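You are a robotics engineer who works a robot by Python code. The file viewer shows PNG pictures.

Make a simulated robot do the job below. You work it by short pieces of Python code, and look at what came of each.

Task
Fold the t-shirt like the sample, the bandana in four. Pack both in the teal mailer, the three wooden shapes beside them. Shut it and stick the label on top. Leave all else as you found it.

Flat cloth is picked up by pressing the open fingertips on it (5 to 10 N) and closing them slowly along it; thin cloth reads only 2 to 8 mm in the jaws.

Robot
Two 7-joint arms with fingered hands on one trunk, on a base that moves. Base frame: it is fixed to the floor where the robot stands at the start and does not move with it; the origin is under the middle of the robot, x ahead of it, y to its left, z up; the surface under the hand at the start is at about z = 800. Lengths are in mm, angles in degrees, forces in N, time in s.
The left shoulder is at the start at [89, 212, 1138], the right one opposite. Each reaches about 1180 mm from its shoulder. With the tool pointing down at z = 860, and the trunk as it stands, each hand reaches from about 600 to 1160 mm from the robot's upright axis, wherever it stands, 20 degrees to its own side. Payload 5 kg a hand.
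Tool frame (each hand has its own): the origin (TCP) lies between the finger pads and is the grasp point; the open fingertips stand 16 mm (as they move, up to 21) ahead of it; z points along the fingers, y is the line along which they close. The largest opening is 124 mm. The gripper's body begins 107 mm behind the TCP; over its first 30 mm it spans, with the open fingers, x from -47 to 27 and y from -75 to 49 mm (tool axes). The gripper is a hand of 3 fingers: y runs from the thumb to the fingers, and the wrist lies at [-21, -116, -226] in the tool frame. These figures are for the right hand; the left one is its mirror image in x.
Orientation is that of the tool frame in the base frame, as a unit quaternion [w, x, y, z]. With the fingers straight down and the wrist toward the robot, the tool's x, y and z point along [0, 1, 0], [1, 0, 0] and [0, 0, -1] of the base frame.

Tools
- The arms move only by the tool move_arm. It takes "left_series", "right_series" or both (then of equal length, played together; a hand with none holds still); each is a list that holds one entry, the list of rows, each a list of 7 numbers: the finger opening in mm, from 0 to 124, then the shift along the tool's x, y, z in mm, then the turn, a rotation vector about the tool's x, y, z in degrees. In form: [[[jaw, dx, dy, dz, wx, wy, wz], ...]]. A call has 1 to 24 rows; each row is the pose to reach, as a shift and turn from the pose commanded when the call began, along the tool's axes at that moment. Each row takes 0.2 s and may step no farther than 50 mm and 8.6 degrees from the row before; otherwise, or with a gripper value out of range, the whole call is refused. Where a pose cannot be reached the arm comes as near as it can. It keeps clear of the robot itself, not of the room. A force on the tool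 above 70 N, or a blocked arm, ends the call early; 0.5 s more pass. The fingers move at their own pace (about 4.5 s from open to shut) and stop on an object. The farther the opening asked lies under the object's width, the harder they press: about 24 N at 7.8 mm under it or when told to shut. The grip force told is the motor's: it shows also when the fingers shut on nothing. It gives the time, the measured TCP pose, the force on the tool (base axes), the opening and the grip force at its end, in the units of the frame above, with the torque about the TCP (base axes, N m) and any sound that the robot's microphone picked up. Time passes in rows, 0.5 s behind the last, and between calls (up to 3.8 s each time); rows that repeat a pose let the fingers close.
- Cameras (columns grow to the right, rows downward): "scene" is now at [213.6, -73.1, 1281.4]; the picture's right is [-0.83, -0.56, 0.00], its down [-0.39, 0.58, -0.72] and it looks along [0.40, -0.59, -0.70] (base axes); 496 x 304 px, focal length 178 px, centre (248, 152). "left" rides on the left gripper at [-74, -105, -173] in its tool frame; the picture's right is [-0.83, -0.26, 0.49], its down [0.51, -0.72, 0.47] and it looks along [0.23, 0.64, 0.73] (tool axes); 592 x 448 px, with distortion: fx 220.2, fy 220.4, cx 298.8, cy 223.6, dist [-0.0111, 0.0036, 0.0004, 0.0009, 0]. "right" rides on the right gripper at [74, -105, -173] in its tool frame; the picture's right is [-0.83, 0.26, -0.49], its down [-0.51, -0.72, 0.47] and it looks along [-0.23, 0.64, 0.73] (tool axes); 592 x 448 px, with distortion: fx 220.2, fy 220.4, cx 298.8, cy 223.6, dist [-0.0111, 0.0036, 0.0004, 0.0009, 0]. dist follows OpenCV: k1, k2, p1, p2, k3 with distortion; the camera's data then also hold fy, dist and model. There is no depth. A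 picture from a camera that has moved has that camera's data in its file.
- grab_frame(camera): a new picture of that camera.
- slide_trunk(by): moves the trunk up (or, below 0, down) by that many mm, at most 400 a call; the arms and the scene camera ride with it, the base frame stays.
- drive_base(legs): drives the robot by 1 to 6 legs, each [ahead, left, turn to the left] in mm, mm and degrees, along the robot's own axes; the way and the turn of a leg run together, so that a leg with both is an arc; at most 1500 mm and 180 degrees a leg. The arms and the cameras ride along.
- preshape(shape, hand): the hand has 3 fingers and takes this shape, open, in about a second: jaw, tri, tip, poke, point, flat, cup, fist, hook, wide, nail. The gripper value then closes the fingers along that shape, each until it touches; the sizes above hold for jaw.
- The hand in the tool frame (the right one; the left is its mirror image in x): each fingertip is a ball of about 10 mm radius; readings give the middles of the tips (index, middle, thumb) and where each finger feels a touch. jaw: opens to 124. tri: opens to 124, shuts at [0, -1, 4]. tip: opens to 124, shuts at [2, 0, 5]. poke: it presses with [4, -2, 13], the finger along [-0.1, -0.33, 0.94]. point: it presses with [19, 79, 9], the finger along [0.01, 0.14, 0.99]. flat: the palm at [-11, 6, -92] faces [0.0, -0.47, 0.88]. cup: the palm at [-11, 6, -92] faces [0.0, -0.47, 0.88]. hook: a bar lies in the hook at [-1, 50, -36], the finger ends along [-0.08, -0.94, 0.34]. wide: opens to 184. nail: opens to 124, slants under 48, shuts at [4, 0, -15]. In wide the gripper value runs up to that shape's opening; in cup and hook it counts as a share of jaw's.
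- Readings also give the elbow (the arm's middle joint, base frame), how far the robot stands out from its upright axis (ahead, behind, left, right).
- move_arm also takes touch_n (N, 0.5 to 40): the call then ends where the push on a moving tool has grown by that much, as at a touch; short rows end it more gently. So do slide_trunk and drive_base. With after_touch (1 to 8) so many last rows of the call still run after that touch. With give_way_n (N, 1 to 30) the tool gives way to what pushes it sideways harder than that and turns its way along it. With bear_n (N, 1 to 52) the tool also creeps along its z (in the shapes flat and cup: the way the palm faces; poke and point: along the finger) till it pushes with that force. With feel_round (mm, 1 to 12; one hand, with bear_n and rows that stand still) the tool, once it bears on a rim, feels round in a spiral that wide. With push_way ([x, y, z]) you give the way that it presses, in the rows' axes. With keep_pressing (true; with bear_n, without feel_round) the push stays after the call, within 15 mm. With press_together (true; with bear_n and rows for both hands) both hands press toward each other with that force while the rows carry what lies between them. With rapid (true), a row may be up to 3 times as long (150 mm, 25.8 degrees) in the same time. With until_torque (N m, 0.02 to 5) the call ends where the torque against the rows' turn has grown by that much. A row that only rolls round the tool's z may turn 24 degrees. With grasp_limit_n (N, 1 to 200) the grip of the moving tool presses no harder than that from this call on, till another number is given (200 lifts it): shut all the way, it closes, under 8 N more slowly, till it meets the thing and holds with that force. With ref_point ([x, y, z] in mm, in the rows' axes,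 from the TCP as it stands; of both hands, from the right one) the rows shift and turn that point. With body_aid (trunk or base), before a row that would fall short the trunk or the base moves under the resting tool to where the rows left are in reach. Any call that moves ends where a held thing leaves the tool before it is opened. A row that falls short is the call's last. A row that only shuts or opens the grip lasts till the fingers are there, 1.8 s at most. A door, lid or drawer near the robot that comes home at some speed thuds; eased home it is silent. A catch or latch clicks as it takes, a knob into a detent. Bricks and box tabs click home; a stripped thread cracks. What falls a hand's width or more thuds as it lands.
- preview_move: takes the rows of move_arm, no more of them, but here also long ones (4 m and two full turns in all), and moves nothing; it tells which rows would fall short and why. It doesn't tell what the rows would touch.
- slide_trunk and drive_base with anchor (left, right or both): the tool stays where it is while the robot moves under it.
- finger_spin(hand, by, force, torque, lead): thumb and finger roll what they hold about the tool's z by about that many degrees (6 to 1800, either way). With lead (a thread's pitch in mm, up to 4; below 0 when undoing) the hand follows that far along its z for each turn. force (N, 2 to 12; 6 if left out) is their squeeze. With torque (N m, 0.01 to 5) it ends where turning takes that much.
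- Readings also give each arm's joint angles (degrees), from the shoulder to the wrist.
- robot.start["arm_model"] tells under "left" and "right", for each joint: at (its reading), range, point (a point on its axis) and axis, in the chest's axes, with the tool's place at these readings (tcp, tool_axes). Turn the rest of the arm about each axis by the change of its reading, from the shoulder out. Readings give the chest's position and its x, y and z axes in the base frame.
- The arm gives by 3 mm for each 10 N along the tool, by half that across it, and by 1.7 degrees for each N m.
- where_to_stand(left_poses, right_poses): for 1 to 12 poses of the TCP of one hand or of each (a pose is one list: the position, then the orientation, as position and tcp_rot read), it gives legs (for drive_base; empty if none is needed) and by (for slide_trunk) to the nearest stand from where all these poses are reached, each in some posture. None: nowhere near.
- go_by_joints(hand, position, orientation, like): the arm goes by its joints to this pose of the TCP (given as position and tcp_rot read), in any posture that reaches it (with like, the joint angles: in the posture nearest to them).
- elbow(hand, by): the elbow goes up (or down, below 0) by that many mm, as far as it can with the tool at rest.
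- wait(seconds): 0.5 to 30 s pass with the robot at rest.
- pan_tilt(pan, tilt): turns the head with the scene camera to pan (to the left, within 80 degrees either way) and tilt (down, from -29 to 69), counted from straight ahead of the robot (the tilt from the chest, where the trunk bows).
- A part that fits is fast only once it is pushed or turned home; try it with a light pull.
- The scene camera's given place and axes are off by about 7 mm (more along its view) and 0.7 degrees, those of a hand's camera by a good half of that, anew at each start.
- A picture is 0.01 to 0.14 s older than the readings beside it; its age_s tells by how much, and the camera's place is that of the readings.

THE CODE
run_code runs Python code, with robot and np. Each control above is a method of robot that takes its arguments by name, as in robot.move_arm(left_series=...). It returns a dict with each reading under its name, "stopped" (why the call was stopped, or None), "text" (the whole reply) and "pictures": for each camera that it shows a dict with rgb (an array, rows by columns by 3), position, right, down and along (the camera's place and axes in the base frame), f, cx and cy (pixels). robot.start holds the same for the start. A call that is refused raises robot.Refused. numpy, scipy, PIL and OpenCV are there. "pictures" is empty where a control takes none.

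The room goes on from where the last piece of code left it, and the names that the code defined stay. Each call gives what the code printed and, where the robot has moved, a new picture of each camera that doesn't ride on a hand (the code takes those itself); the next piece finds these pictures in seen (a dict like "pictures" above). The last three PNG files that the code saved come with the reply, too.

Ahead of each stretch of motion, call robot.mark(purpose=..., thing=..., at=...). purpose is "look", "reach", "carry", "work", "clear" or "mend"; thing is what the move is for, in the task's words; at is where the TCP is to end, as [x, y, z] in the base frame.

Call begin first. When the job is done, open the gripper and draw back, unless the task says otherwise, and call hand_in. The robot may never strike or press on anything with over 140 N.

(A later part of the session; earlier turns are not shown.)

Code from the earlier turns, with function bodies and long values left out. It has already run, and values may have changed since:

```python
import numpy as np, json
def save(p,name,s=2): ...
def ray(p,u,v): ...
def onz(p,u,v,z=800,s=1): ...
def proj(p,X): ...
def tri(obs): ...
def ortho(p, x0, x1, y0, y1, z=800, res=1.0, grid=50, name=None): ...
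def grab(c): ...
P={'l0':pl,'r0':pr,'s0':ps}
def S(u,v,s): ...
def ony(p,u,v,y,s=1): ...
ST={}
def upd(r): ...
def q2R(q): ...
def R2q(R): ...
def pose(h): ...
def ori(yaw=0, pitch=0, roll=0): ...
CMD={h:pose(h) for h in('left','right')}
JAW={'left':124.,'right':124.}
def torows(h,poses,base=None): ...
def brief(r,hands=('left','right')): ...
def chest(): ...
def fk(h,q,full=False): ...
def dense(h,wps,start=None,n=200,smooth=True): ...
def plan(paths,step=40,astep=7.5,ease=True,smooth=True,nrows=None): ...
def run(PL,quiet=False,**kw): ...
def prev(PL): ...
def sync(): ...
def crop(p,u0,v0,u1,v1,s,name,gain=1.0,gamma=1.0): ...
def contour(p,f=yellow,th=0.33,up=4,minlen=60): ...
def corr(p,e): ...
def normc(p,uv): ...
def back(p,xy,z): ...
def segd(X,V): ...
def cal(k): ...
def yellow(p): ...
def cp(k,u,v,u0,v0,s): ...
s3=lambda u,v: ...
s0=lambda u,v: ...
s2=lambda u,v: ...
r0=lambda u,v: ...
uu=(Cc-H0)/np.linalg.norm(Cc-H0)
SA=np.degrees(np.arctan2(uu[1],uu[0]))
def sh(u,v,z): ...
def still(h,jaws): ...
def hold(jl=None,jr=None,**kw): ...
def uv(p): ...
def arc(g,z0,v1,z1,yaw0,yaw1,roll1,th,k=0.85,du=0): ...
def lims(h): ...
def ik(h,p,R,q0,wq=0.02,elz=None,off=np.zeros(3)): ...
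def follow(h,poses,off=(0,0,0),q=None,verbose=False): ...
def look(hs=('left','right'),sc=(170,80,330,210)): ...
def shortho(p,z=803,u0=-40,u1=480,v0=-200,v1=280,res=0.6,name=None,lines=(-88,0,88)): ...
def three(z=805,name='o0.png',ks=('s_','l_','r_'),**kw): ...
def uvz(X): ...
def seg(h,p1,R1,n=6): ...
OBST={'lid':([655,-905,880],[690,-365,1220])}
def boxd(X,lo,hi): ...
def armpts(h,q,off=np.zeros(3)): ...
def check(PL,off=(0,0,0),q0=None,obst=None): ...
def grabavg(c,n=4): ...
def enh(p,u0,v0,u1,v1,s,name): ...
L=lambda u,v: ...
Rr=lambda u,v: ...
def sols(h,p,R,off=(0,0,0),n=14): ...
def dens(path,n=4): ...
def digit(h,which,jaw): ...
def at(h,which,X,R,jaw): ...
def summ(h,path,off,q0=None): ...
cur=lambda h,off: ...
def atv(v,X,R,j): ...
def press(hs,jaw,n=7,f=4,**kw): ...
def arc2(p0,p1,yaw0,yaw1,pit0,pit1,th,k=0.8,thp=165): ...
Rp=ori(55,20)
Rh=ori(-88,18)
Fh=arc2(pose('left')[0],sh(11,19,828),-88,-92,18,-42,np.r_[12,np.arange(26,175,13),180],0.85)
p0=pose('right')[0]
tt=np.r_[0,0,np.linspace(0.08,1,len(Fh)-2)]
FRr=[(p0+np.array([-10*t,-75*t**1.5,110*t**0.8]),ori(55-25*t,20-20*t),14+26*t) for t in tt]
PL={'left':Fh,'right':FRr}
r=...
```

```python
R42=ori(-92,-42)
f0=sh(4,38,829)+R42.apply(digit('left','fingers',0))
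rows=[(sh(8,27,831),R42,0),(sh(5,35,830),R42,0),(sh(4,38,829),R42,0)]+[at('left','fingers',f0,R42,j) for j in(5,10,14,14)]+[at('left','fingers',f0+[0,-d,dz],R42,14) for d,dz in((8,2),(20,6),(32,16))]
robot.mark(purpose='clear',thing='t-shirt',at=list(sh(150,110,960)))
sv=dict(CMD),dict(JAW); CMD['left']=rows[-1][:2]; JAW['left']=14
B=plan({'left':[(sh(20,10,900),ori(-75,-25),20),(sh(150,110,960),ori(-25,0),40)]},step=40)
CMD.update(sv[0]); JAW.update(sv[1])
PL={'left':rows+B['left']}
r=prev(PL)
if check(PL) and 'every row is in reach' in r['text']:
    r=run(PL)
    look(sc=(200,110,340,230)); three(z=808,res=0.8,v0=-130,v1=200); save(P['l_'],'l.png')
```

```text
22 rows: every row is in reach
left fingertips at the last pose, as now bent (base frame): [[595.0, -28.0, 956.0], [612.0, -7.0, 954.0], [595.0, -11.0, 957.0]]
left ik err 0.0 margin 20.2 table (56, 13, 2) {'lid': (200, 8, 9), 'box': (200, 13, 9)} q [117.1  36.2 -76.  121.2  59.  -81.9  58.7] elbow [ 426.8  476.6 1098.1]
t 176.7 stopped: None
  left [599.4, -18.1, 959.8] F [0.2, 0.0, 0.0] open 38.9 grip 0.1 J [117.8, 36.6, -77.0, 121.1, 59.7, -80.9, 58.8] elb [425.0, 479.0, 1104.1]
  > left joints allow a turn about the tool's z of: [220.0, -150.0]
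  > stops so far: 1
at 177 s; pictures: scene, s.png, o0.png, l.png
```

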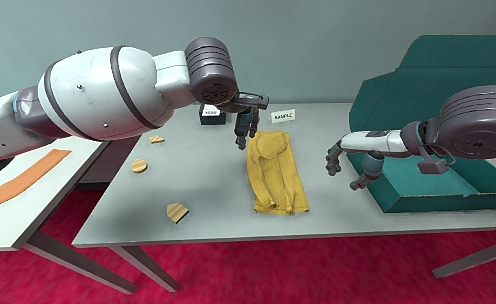

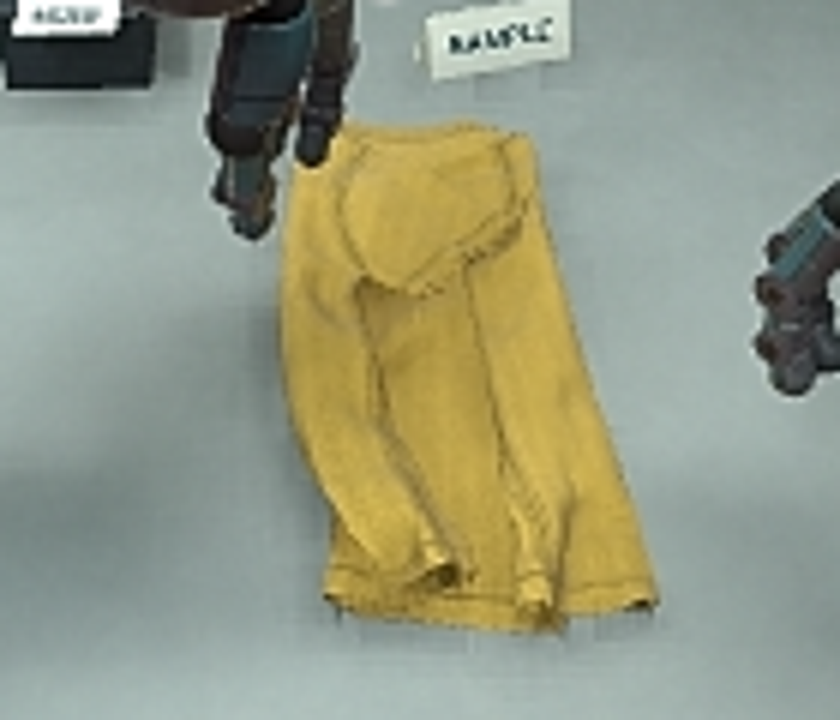

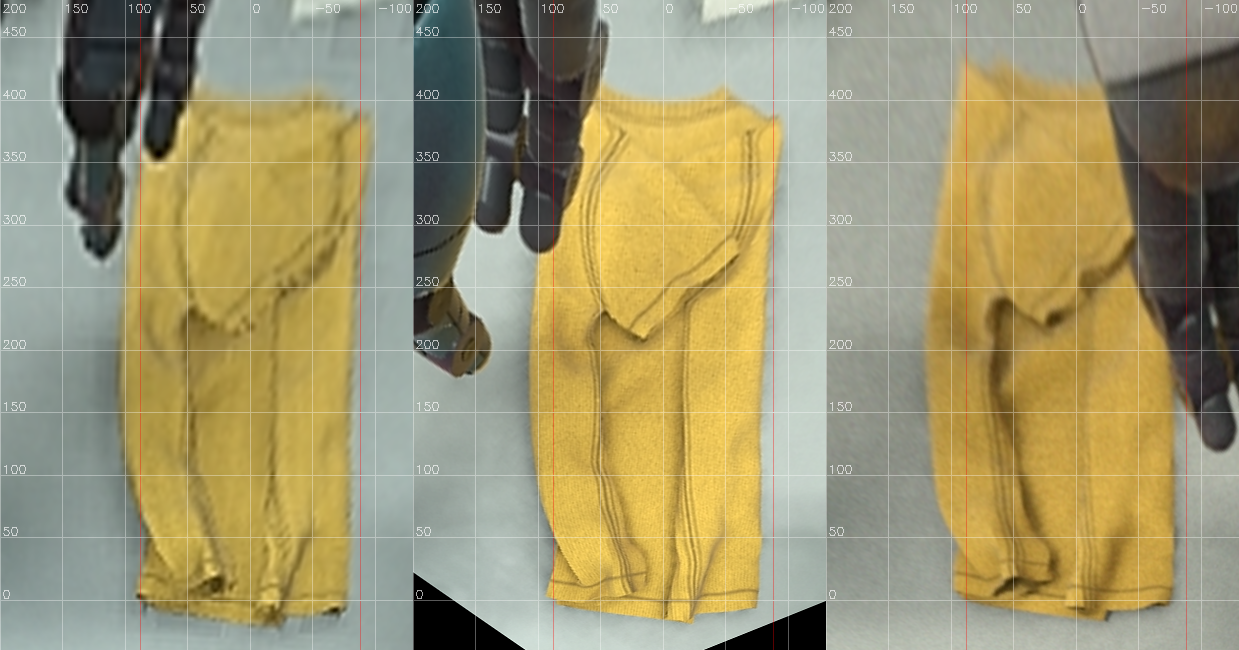

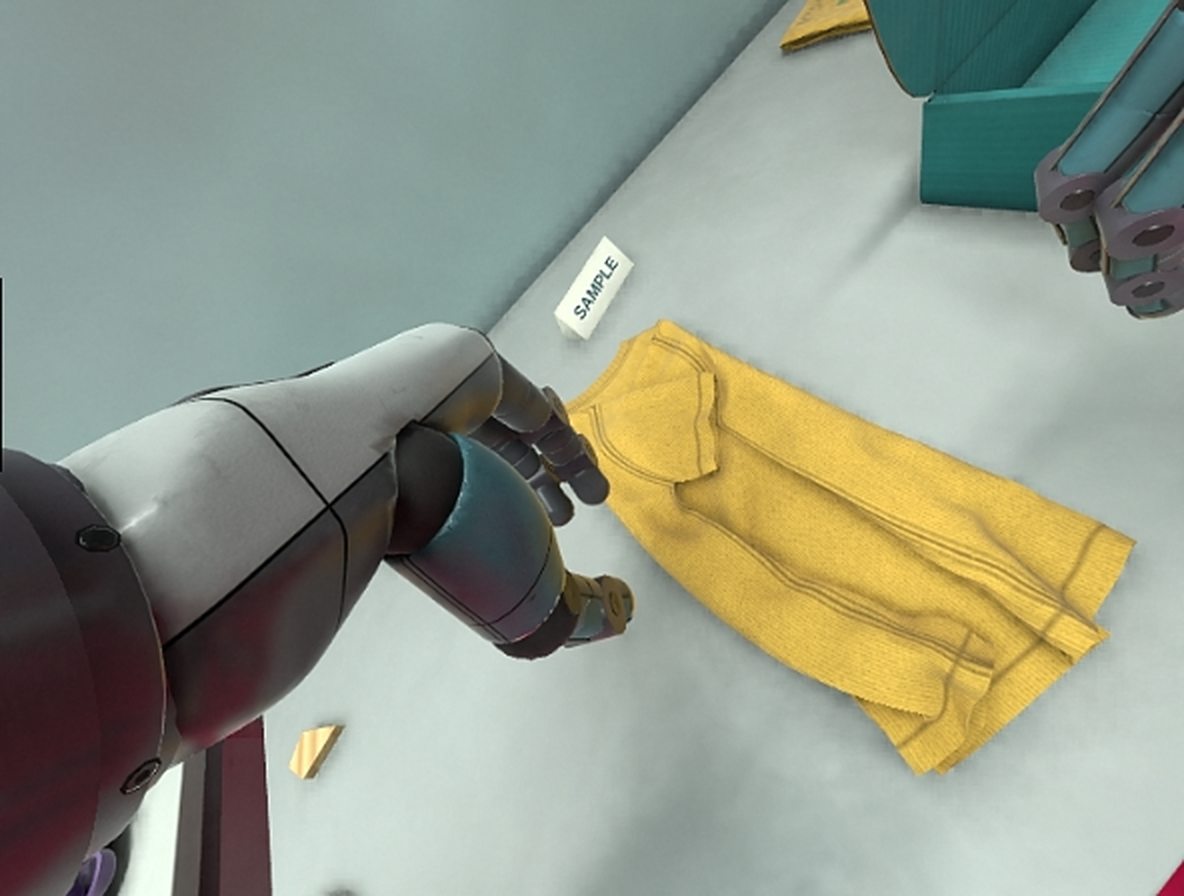

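```python
YL,YR=-22+SA,22+SA
def half(pl,pr,el,er,th=np.r_[6,np.arange(14,176,9.5),180],k=0.75):
    return arc2(pl,el,YL,YL,-1,30,th,k),arc2(pr,er,YR,YR,-1,30,th,k)
gL=sh(375,64,818); gR=sh(360,-69,818)
HL,HR=half(gL,gR,sh(7,77,838),sh(22,-56,838))
print(ST['robot x, y, heading'])
for off in [(0,0,0),(-40,-70,0),(-40,-137,0),(-80,-137,0),(-120,-137,0)]:
    off=np.array(off,float)
    print(off,summ('left',dens([cur('left',off),(gL+[0,0,30],ori(YL))],4)+HL[::2],off),summ('right',dens([cur('right',off),(gR+[0,0,60],ori(YR))],4)+HR[::2],off))
```

```text
[-69.5, 11.9, 0.1]
[0. 0. 0.] ([21, 0, -35, 242], array([ 75.3,  34.4, -73.6, 144. ,  -7.5, -84.5,  63.2])) ([38, 0, 89, -15], array([ 138.2,   80.1, -137.6,  144. ,  -16. ,  -39.6,   98.5]))
[-40. -70.   0.] ([15, 0, 67, 242], array([ 79.1,  48.5, -71.9, 144. ,  -0.6, -71.5,  67.4])) ([20, 0, 96, -18], array([ 115.1,   66.9, -110.1,  144. ,   -5.8,  -56.2,   91.5]))
[ -40. -137.    0.] ([25, 0, 98, 189], array([ 75.6,  60.5, -67.2, 144. ,   2.6, -58.4,  68. ])) ([17, 0, 96, -27], array([ 117.3,   53.7, -112.2,  144. ,   -4.3,  -69.2,   95.4]))
[ -80. -137.    0.] ([0, 1, 98, 200], array([ 86.4,  60.7, -76.2, 142.9,   2.5, -60. ,  72.8])) ([0, 3, 96, -18], array([ 109.5,   55.2, -101.1,  141.5,   -1.1,  -67.1,   88.5]))
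[-120. -137.    0.] ([0, 6, 98, 207], array([ 86.5,  58.9, -73.5, 137.9,   5.9, -57. ,  70. ])) ([0, 4, 96, -8], array([109.2,  54.3, -98.4, 136.5,   1.5, -62.9,  86.6]))
at 177 s; pictures: none, as the robot has not moved
```

```python
OBST['lid']=([655,-815,880],[680,-445,1220]); OBST['wingL']=([662,-450,890],[688,-368,1125]); OBST['wingR']=([655,-905,890],[675,-810,1125])
for yl,yr,off in [(-22,22,(-130,-137,0)),(-34,10,(-130,-137,0)),(-34,10,(-130,-70,0)),(-34,10,(-130,0,0)),(-40,3,(-130,-70,0))]:
    YL,YR=yl+SA,yr+SA; HL,HR=half(gL,gR,sh(7,77,838),sh(22,-56,838)); off=np.array(off,float); print(yl,yr,off)
    check({'left':dens([cur('left',off),(gL+[0,0,30],ori(YL))],4)+HL[::2],'right':dens([cur('right',off),(gR+[0,0,60],ori(YR))],4)+HR[::2]},off)
```

```text
-22 22 [-130. -137.    0.]
left ik err 0.0 margin 7.4 table (98, 13, 5) {'lid': (287, 13, 1), 'box': (280, 13, 0), 'wingL': (215, 13, 1), 'wingR': (642, 13, 0)} q [ 86.5  58.3 -72.8 136.6   6.7 -56.2  69.2] elbow [121.9 474.9 976.6]
right ik err 0.0 margin 4.0 table (96, 13, 5) {'lid': (36, 6, 4), 'box': (107, 6, 14), 'wingL': (2, 6, 4), 'wingR': (312, 4, 3)} q [109.1  54.  -97.7 135.2   2.1 -61.9  86.1] elbow [ 187.3 -704.3 1054.5]
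-34 10 [-130. -137.    0.]
left ik err 0.0 margin 10.7 table (98, 13, 5) {'lid': (286, 13, 1), 'box': (280, 13, 0), 'wingL': (214, 13, 1), 'wingR': (642, 13, 0)} q [ 79.9  60.7 -63.5 133.3  19.8 -41.   52.3] elbow [ 92.5 487.2 967.5]
right ik err 0.0 margin 4.0 table (96, 13, 5) {'lid': (53, 6, 4), 'box': (108, 13, 1), 'wingL': (11, 6, 4), 'wingR': (318, 4, 3)} q [ 116.4   47.1 -106.4  136.     2.3  -79.4   97.8] elbow [ 235.9 -664.9 1082.9]
-34 10 [-130.  -70.    0.]
left ik err 0.0 margin 11.2 table (98, 13, 5) {'lid': (329, 13, 2), 'box': (323, 13, 2), 'wingL': (252, 13, 2), 'wingR': (694, 13, 2)} q [ 83.2  51.8 -67.4 132.8  15.5 -49.   55.1] elbow [145.7 508.  938.7]
right ik err 0.0 margin 4.0 table (96, 13, 5) {'lid': (64, 6, 4), 'box': (130, 6, 14), 'wingL': (20, 6, 4), 'wingR': (351, 4, 3)} q [ 114.2   57.6 -104.4  137.6    0.6  -71.2   94.3] elbow [ 169.  -656.3 1081.7]
-34 10 [-130.    0.    0.]
left ik err 0.0 margin 13.4 table (93, 4, 14) {'lid': (352, 11, 4), 'box': (346, 13, 3), 'wingL': (275, 11, 4), 'wingR': (717, 11, 4)} q [ 86.7  42.6 -71.9 130.6  11.6 -56.   58.2] elbow [198.4 521.  920.5]
right ik err 0.0 margin 4.0 table (96, 13, 5) {'lid': (77, 6, 4), 'box': (143, 6, 5), 'wingL': (32, 6, 4), 'wingR': (389, 4, 3)} q [ 112.8   68.  -102.7  137.6   -0.1  -61.3   91.5] elbow [  94.6 -631.3 1089.4]
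-40 3 [-130.  -70.    0.]
left ik err 0.0 margin 13.1 table (98, 13, 5) {'lid': (328, 13, 2), 'box': (322, 13, 2), 'wingL': (251, 13, 2), 'wingR': (693, 13, 2)} q [ 80.8  52.5 -63.5 130.9  24.  -42.6  45. ] elbow [134.8 512.8 933.6]
right ik err 0.0 margin 4.0 table (96, 13, 5) {'lid': (74, 6, 4), 'box': (134, 6, 14), 'wingL': (26, 6, 4), 'wingR': (355, 4, 3)} q [ 117.9   53.2 -108.6  137.8    1.9  -81.4  100.2] elbow [ 200.  -633.6 1094.5]
at 177 s; pictures: none, as the robot has not moved
```

```python
YL,YR=-26+SA,16+SA
gL=sh(374,62,818); gR=sh(360,-66,818)
robot.mark(purpose='reach',thing='t-shirt',at=list(gL))
r=upd(robot.drive_base(legs=[[-130,0,0]])); sync(); print(r['robot x, y, heading'])
PL=plan({'left':[(sh(300,75,920),ori(YL),36),(gL+[0,0,37],ori(YL,-1),35)],'right':[(sh(180,-80,915),ori(YR+4),36),(gR+[0,0,37],ori(YR,-1),35)]})
r=prev(PL)
if check(PL) and 'every row is in reach' in r['text']:
    r=run(PL)
    look(sc=None); three(z=805,res=0.4,u0=300,u1=450,v0=-130,v1=130,ks=('l_','r_'))
```

```text
[-194.9, 12.3, -0.3]
14 rows: every row is in reach
left fingertips at the last pose, as now bent (base frame): [[844.0, -95.0, 850.0], [856.0, -73.0, 850.0], [794.0, -59.0, 852.0]]
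right fingertips at the last pose, as now bent (base frame): [[829.0, -186.0, 850.0], [836.0, -209.0, 850.0], [773.0, -208.0, 852.0]]
left ik err 0.0 margin 25.4 table (120, 13, 13) {'lid': (328, 11, 13), 'box': (337, 10, 13), 'wingL': (251, 11, 13), 'wingR': (693, 11, 13)} q [114.9   7.8 -77.5  48.4  67.7 -57.4  14.2] elbow [ 370.2  251.7 1071.6]
right ik err 0.0 margin 6.0 table (120, 13, 13) {'lid': (69, 6, 13), 'box': (160, 6, 13), 'wingL': (23, 6, 13), 'wingR': (386, 4, 10)} q [ 125.8   34.4 -101.5   66.1   82.6  -47.3   22.5] elbow [ 307.2 -443.3 1145.2]
t 182.5 stopped: None
  left [822.3, -72.8, 855.0] F [-0.5, -0.1, 0.1] open 36.1 grip 0.2 J [114.8, 7.8, -77.7, 48.1, 67.9, -57.1, 13.9] elb [369.1, 251.3, 1072.8]
  right [802.8, -200.9, 854.7] F [0.1, 0.1, 0.2] open 36.4 grip 0.1 J [125.7, 34.3, -101.6, 65.9, 83.0, -47.1, 22.2] elb [306.0, -441.9, 1145.9]
  > left joints allow a turn about the tool's z of: [30.0, -70.0]
  > right joints allow a turn about the tool's z of: [100.0, -60.0]
  > stops so far: 1
at 183 s; pictures: scene, l.png, r.png, o0.png
```

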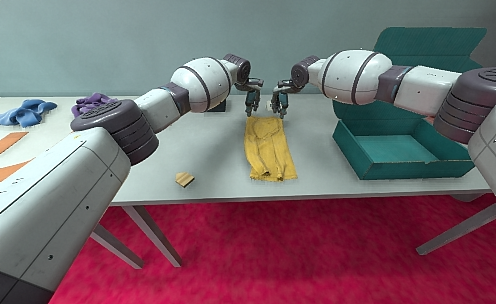

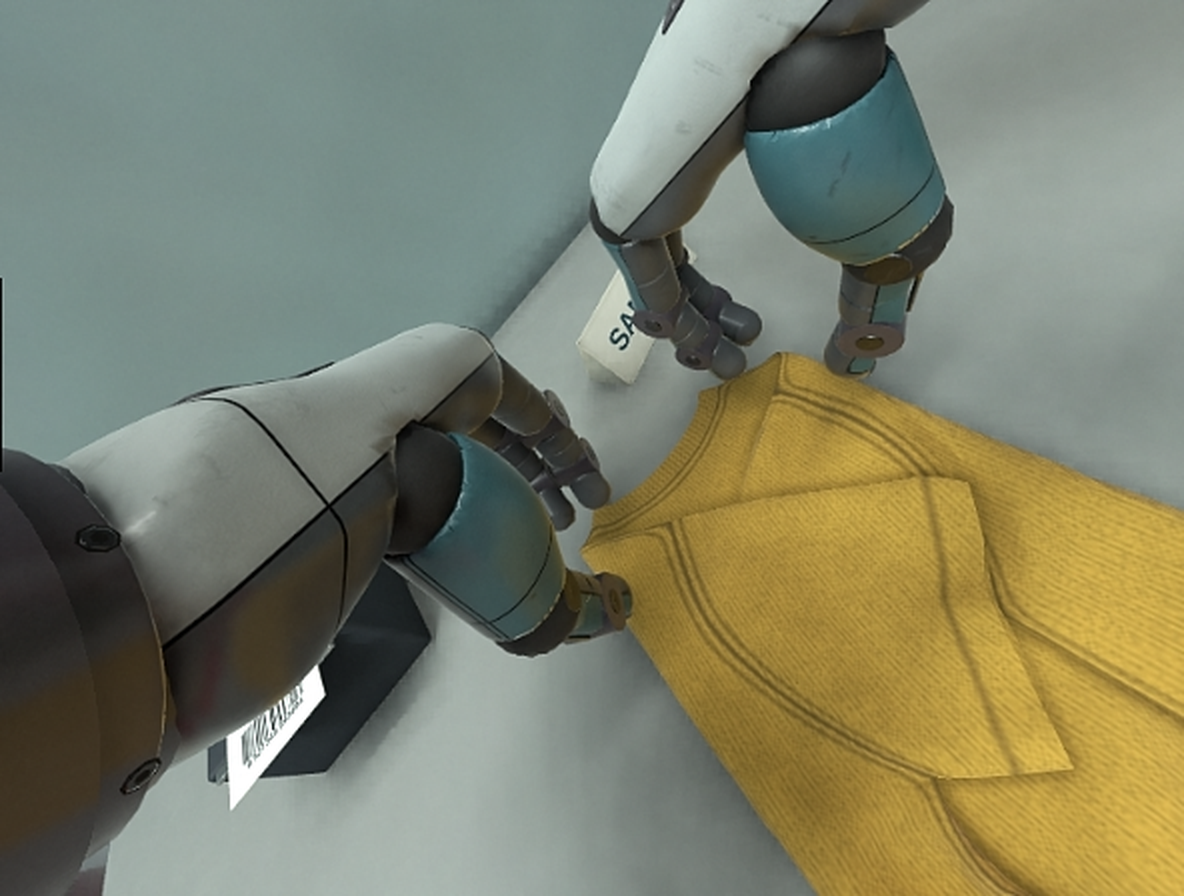

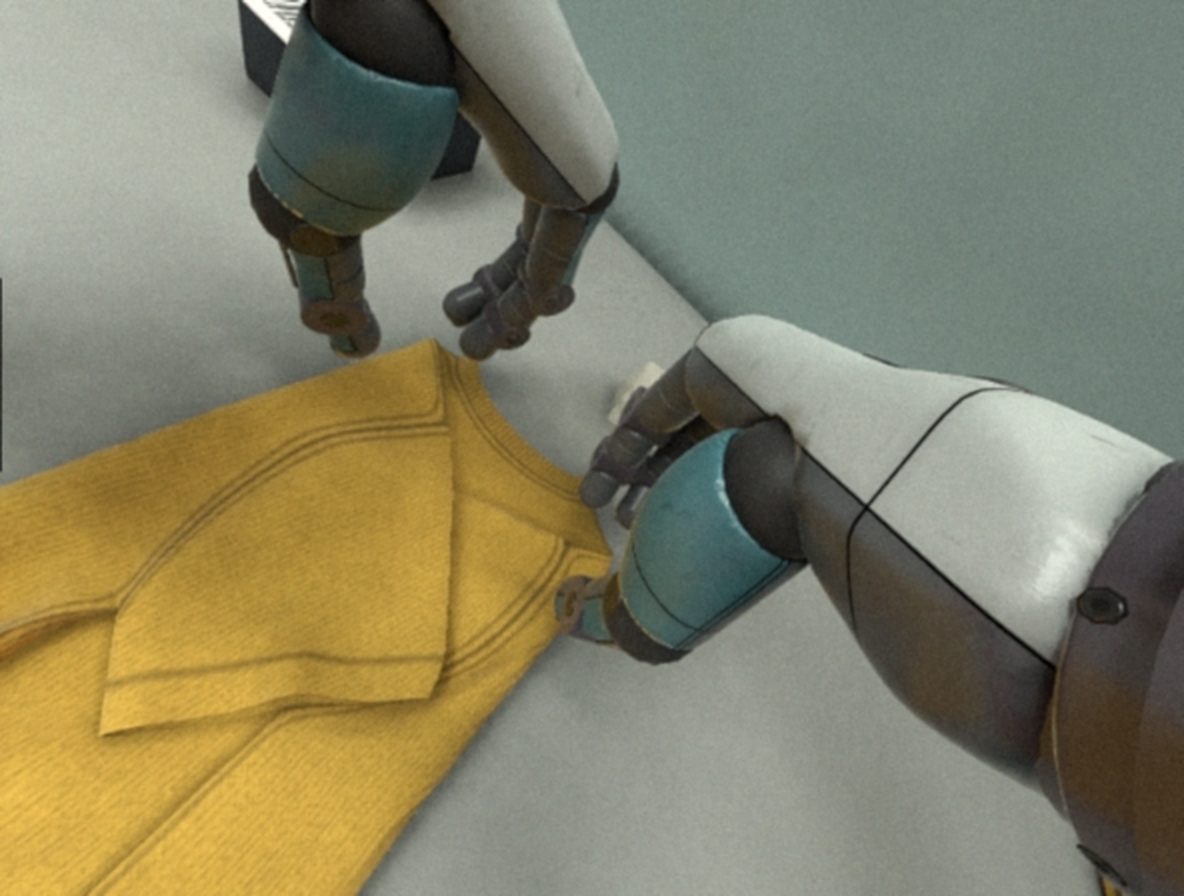

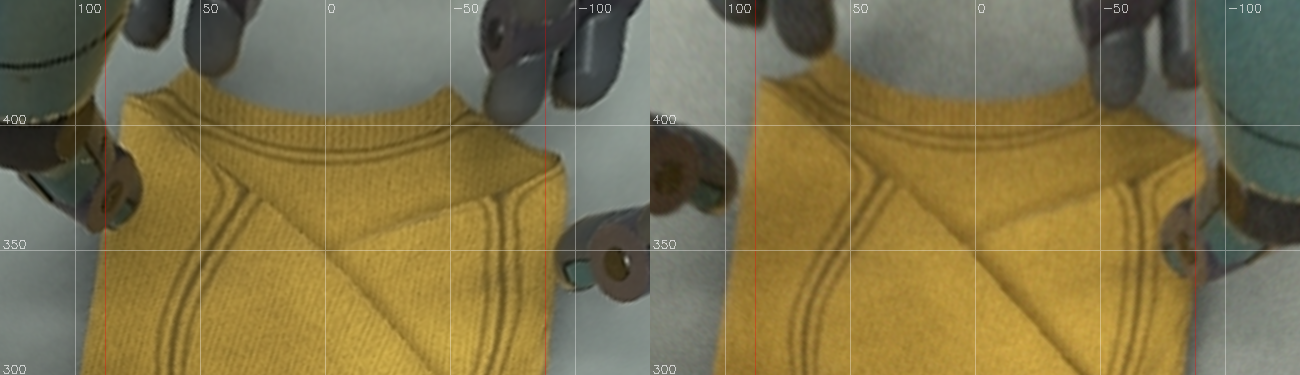

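```python
gL=sh(379,62,828); gR=sh(368,-64,829)
PL=plan({'left':[(gL,ori(YL,-1),35)],'right':[(gR,ori(YR,-1),35)]},step=20)
r=run(PL,quiet=True); T0={h:np.array(r[h+'_torque']) for h in('left','right')}; F0={h:np.array(r[h+'_wrist_force']) for h in('left','right')}
def share(r,h):
    F=np.array(r[h+'_wrist_force'])-F0[h]; T=np.array(r[h+'_torque'])-T0[h]; R=pose(h)[1]
    f=R.inv().apply(F); t=R.inv().apply(T)*1000
    y=(t[0]+15*f[1])/f[2]; print(h,'load',round(F[2],1),'centre y (+fingers)',round(y,1)); return y
r=press(['left','right'],35,9,7); share(r,'left'); share(r,'right')
```

```text
t 185.8 stopped: None
  left [825.3, -72.5, 813.3] F [-0.3, -0.4, 6.9] open 35.3 grip 0.2 J [112.1, 6.3, -77.3, 44.7, 66.8, -54.5, 12.0] elb [366.1, 239.2, 1050.9]
  right [810.3, -198.7, 816.2] F [0.9, -0.3, 7.2] open 36.4 grip 0.1 J [122.2, 32.7, -100.8, 62.7, 82.2, -44.9, 21.0] elb [313.0, -429.9, 1122.1]
  > left joints allow a turn about the tool's z of: [30.0, -60.0]
  > right joints allow a turn about the tool's z of: [90.0, -60.0]
  > stops so far: 1
left load 6.7 centre y (+fingers) -23.7
right load 7.1 centre y (+fingers) -15.1
at 186 s; pictures: scene
```

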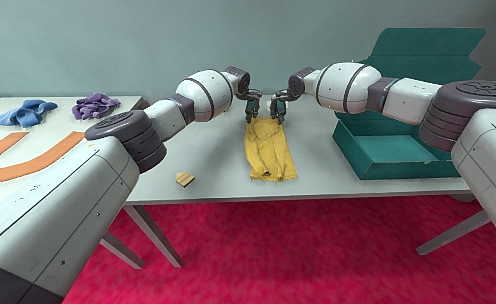

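```python
pl_,pr_=pose('left')[0],pose('right')[0]; RL,RR=ori(YL,-2.6),ori(YR,-2.1)
r=run({'left':[(pl_,RL,35)]*4,'right':[(pr_,RR,35)]*4},bear_n=8,quiet=True); a=share(r,'left'); b=share(r,'right')
def close_rows(h,R,j0,inw=0.3,sign=-1):
    p=pose(h)[0]; ty=R.apply([0,1,0]); ty[2]=0
    return [(p+sign*ty*inw*(j0-j),R,j) for j in list(np.arange(j0-4,0,-4.))+[0,0,0]]
if max(abs(a),abs(b))<22:
    r=run({'left':close_rows('left',RL,35),'right':close_rows('right',RR,35)},bear_n=8); print(r['left_fingertips'],r['right_fingertips'])
    look(sc=(200,90,340,210))
    print(uv(pose('left')[0]),uv(pose('right')[0]))
```

```text
left load 7.1 centre y (+fingers) 11.4
right load 8.4 centre y (+fingers) 1.5
t 189.6 stopped: None
  left [817.5, -69.2, 812.0] F [1.1, -3.3, 8.2] open 7.8 grip 24.2 J [112.0, 6.8, -77.1, 45.7, 67.0, -56.3, 12.2] elb [366.0, 243.0, 1049.9]
  right [800.6, -200.3, 815.5] F [2.1, 2.2, 9.6] open 7.6 grip 23.9 J [122.4, 33.5, -100.9, 64.4, 81.5, -45.8, 21.9] elb [309.8, -436.8, 1122.9]
  > left joints allow a turn about the tool's z of: [30.0, -70.0]
  > right joints allow a turn about the tool's z of: [100.0, -60.0]
  > stops so far: 1
[[-9.0, 12.9, 4.6], [14.1, 11.7, 3.3], [-2.0, -7.8, 1.6]] [[8.9, 13.5, 3.3], [-15.1, 11.3, 3.0], [1.6, -5.9, 1.1]]
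[369.6  66.5] [356.6 -65.1]
at 190 s; pictures: scene, l.png, r.png, s.png
```

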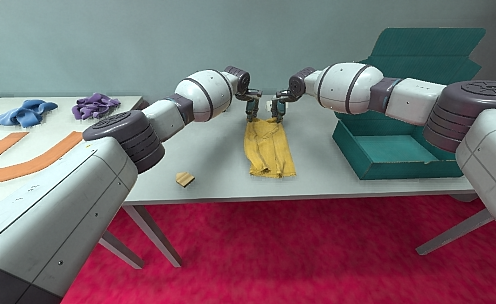

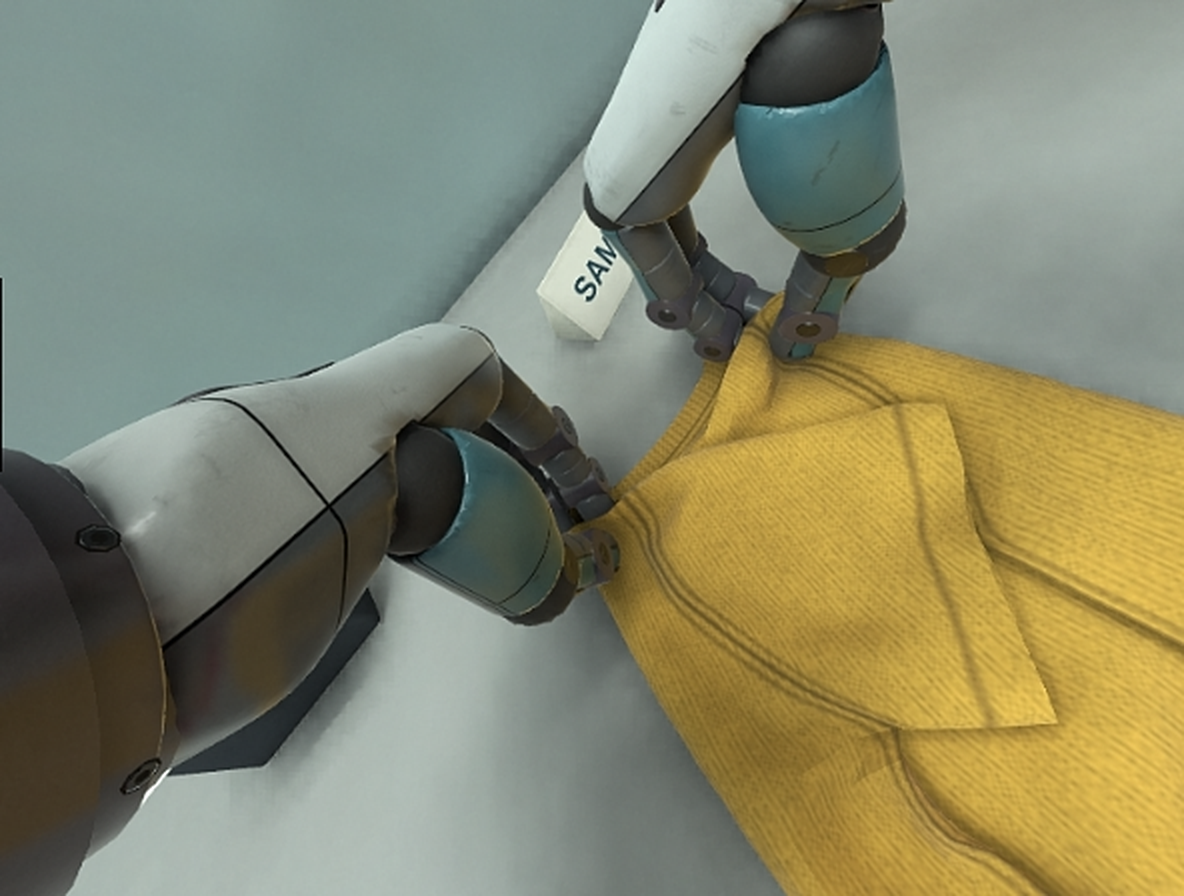

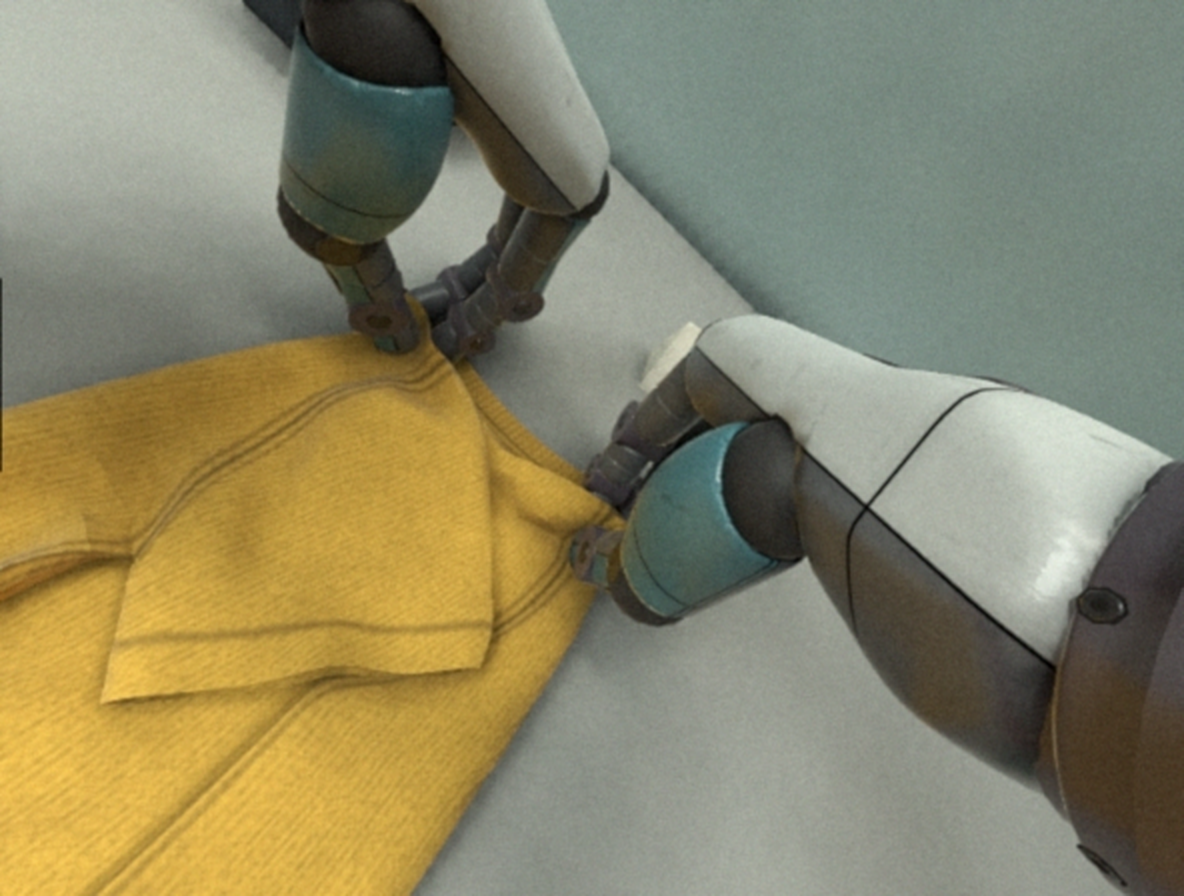

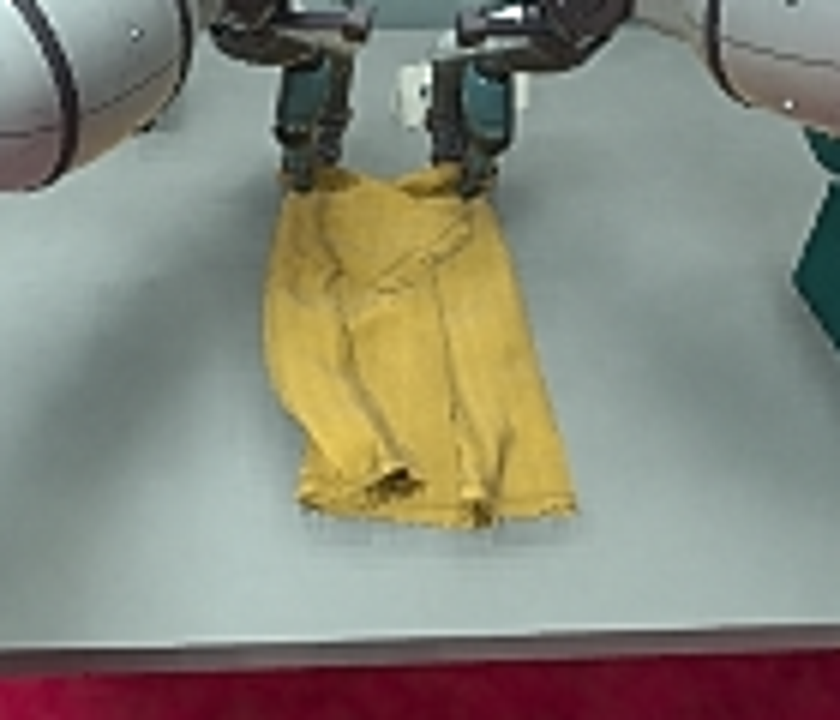

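```python
th=np.r_[6,np.arange(14,176,9.5),180]
HL=arc2(pose('left')[0],sh(49,77,840),YL,YL+6,-2.6,30,th,0.78); HR=arc2(pose('right')[0],sh(64,-55,843),YR,YR+2,-2.1,30,th,0.82)
PL={'left':HL,'right':HR}
r=prev(PL)
if check(PL) and 'every row is in reach' in r['text']:
    robot.mark(purpose='work',thing='t-shirt',at=list(HL[-1][0]))
    r=run(PL)
    look(sc=(200,110,340,220)); three(z=812,res=0.6,u0=-50,u1=280,v0=-130,v1=150); save(P['l_'],'l.png')
```

```text
20 rows: every row is in reach
left fingertips at the last pose, as now bent (base frame): [[506.0, -63.0, 838.0], [513.0, -40.0, 839.0], [490.0, -49.0, 831.0]]
right fingertips at the last pose, as now bent (base frame): [[520.0, -169.0, 843.0], [524.0, -193.0, 842.0], [504.0, -181.0, 836.0]]
left ik err 0.0 margin 16.5 table (88, 4, 19) {'lid': (332, 11, 0), 'box': (330, 10, 0), 'wingL': (255, 11, 0), 'wingR': (697, 11, 0)} q [ 93.2  37.7 -80.2 126.8   3.1 -69.3  73. ] elbow [243.2 486.4 942. ]
right ik err 0.0 margin 12.8 table (93, 13, 0) {'lid': (72, 6, 0), 'box': (121, 6, 19), 'wingL': (27, 6, 0), 'wingR': (387, 4, 3)} q [108.6  68.5 -96.5 130.4   3.  -46.5  84.4] elbow [  89.2 -632.7 1081.1]
t 194.1 stopped: None
  left [496.6, -49.9, 836.0] F [0.3, -1.2, 0.3] open 5.6 grip 23.4 J [94.8, 37.7, -82.1, 126.9, 3.1, -69.8, 74.7] elb [248.9, 486.1, 948.0]
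  right [508.4, -181.0, 839.2] F [-0.6, 0.4, 0.6] open 3.6 grip 24.1 J [110.2, 68.2, -98.1, 130.6, 3.7, -47.2, 84.6] elb [94.0, -631.9, 1083.1]
  > left joints allow a turn about the tool's z of: [90.0, -60.0]
  > right joints allow a turn about the tool's z of: [110.0, -50.0]
  > stops so far: 1
at 194 s; pictures: scene, s.png, o0.png, l.png
```

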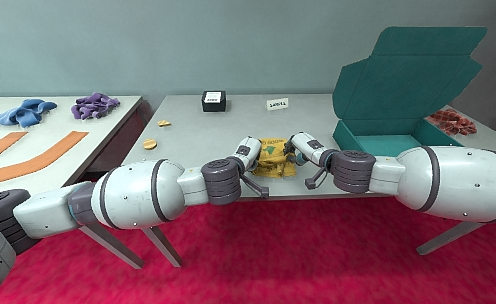

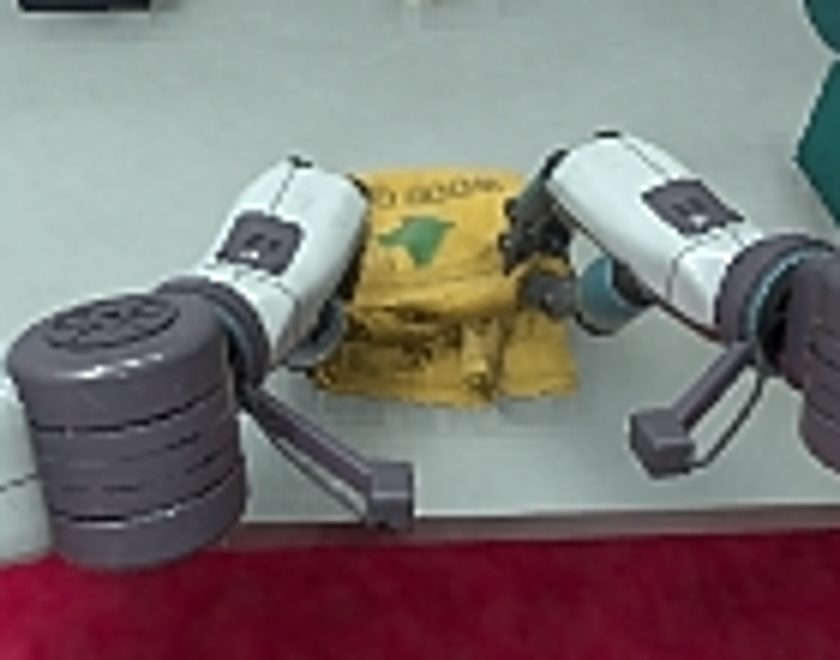

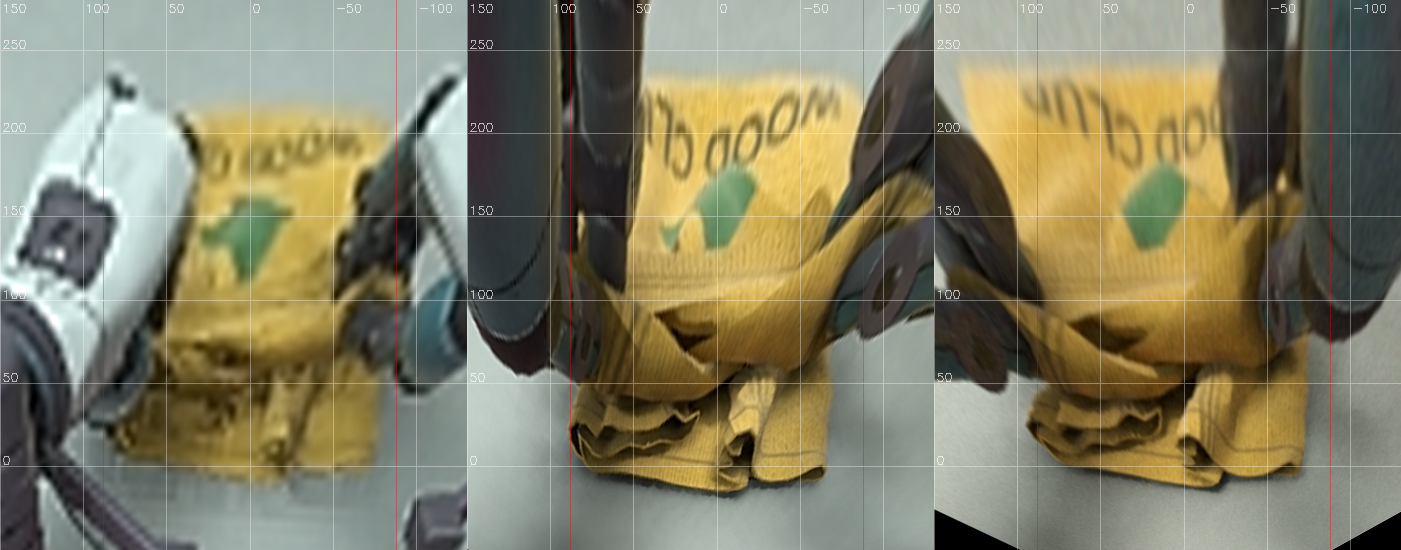

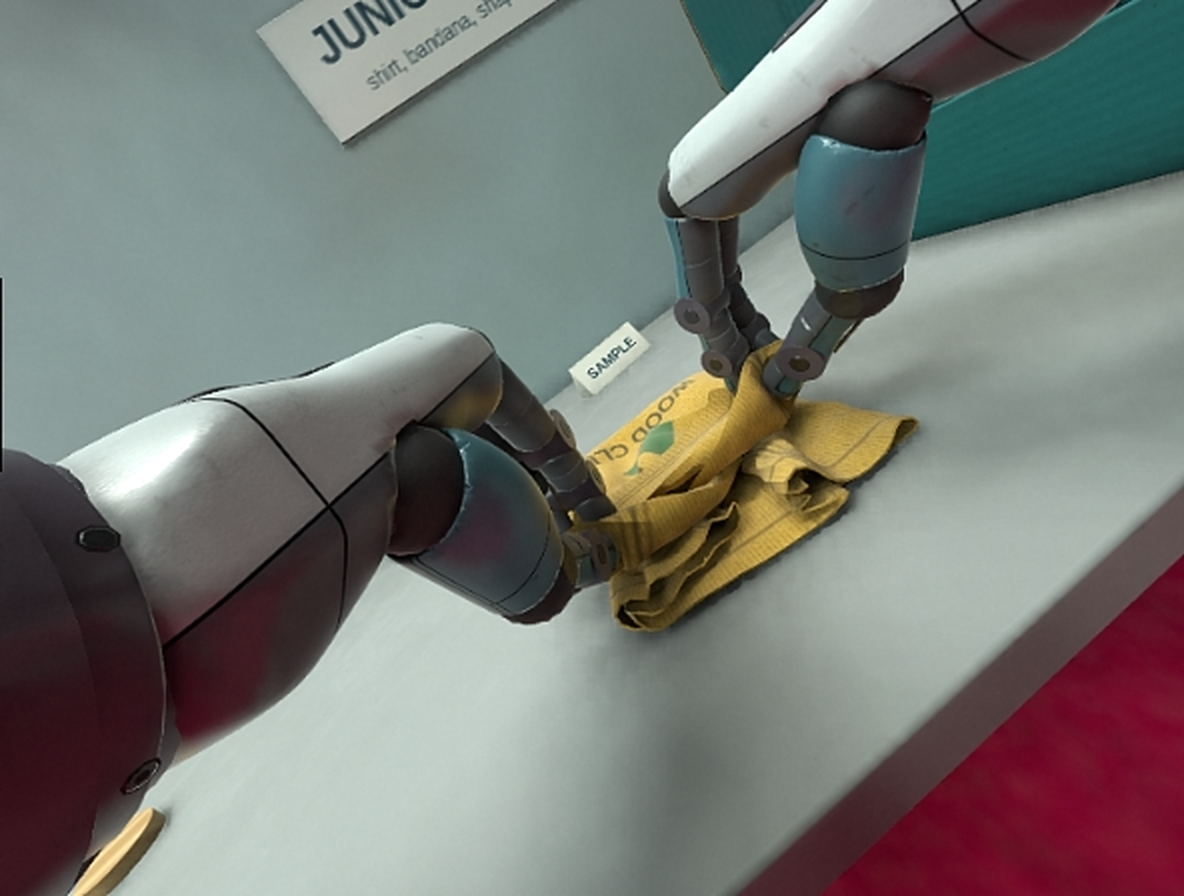

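```python
def rel(h,yaw):
    p,R=pose(h); f0=p+R.apply(digit(h,'fingers',4)); U=np.r_[uu,0]
    seq=[(2,1,30,8),(4,3,29,14),(8,4,27,20),(14,5,24,26),(24,5,21,30),(36,5,18,32),(50,5,15,34),(64,7,12,34),(78,14,10,34),(88,32,8,34),(92,60,5,34),(92,90,0,34)]
    return [at(h,'fingers',f0-U*d+[0,0,dz],ori(yaw,pt),j) for d,dz,pt,j in seq]
PL={'left':rel('left',YL+6),'right':rel('right',YR+2)}
r=prev(PL)
if check(PL) and 'every row is in reach' in r['text']:
    robot.mark(purpose='clear',thing='t-shirt',at=list(PL['left'][-1][0]))
    r=run(PL)
    look(sc=(200,110,340,220)); three(z=818,res=0.6,u0=-50,u1=280,v0=-130,v1=150); save(P['l_'],'l.png')
```

```text
12 rows: every row is in reach
left fingertips at the last pose, as now bent (base frame): [[400.0, -55.0, 924.0], [406.0, -33.0, 926.0], [385.0, -41.0, 928.0]]
right fingertips at the last pose, as now bent (base frame): [[414.0, -169.0, 928.0], [417.0, -193.0, 929.0], [398.0, -181.0, 932.0]]
left ik err 0.0 margin 9.5 table (90, 4, 0) {'lid': (423, 13, 0), 'box': (357, 13, 7), 'wingL': (357, 13, 0), 'wingR': (769, 13, 0)} q [109.1  32.3 -72.1 131.2  51.5 -93.8  69. ] elbow [ 307.7  447.9 1041.4]
right ik err 0.0 margin 4.4 table (99, 12, 0) {'lid': (277, 13, 0), 'box': (122, 6, 0), 'wingL': (223, 13, 0), 'wingR': (489, 4, 0)} q [132.2  68.2 -95.7 136.7  63.  -67.5  58.3] elbow [  99.7 -631.8 1164.6]
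t 197.3 stopped: None
  left [391.5, -42.6, 928.7] F [-0.1, 0.0, 0.5] open 31.6 grip 0.1 J [108.6, 32.0, -71.9, 130.9, 51.6, -94.0, 69.1] elb [308.1, 446.1, 1037.1]
  right [404.0, -180.8, 932.5] F [-0.4, 0.1, 0.3] open 33.9 grip 0.0 J [133.4, 67.5, -97.3, 136.5, 63.0, -67.7, 59.0] elb [105.1, -629.0, 1168.9]
  > left joints allow a turn about the tool's z of: [240.0, -60.0]
  > right joints allow a turn about the tool's z of: [110.0, -230.0]
  > stops so far: 1
at 197 s; pictures: scene, s.png, o0.png, l.png
```

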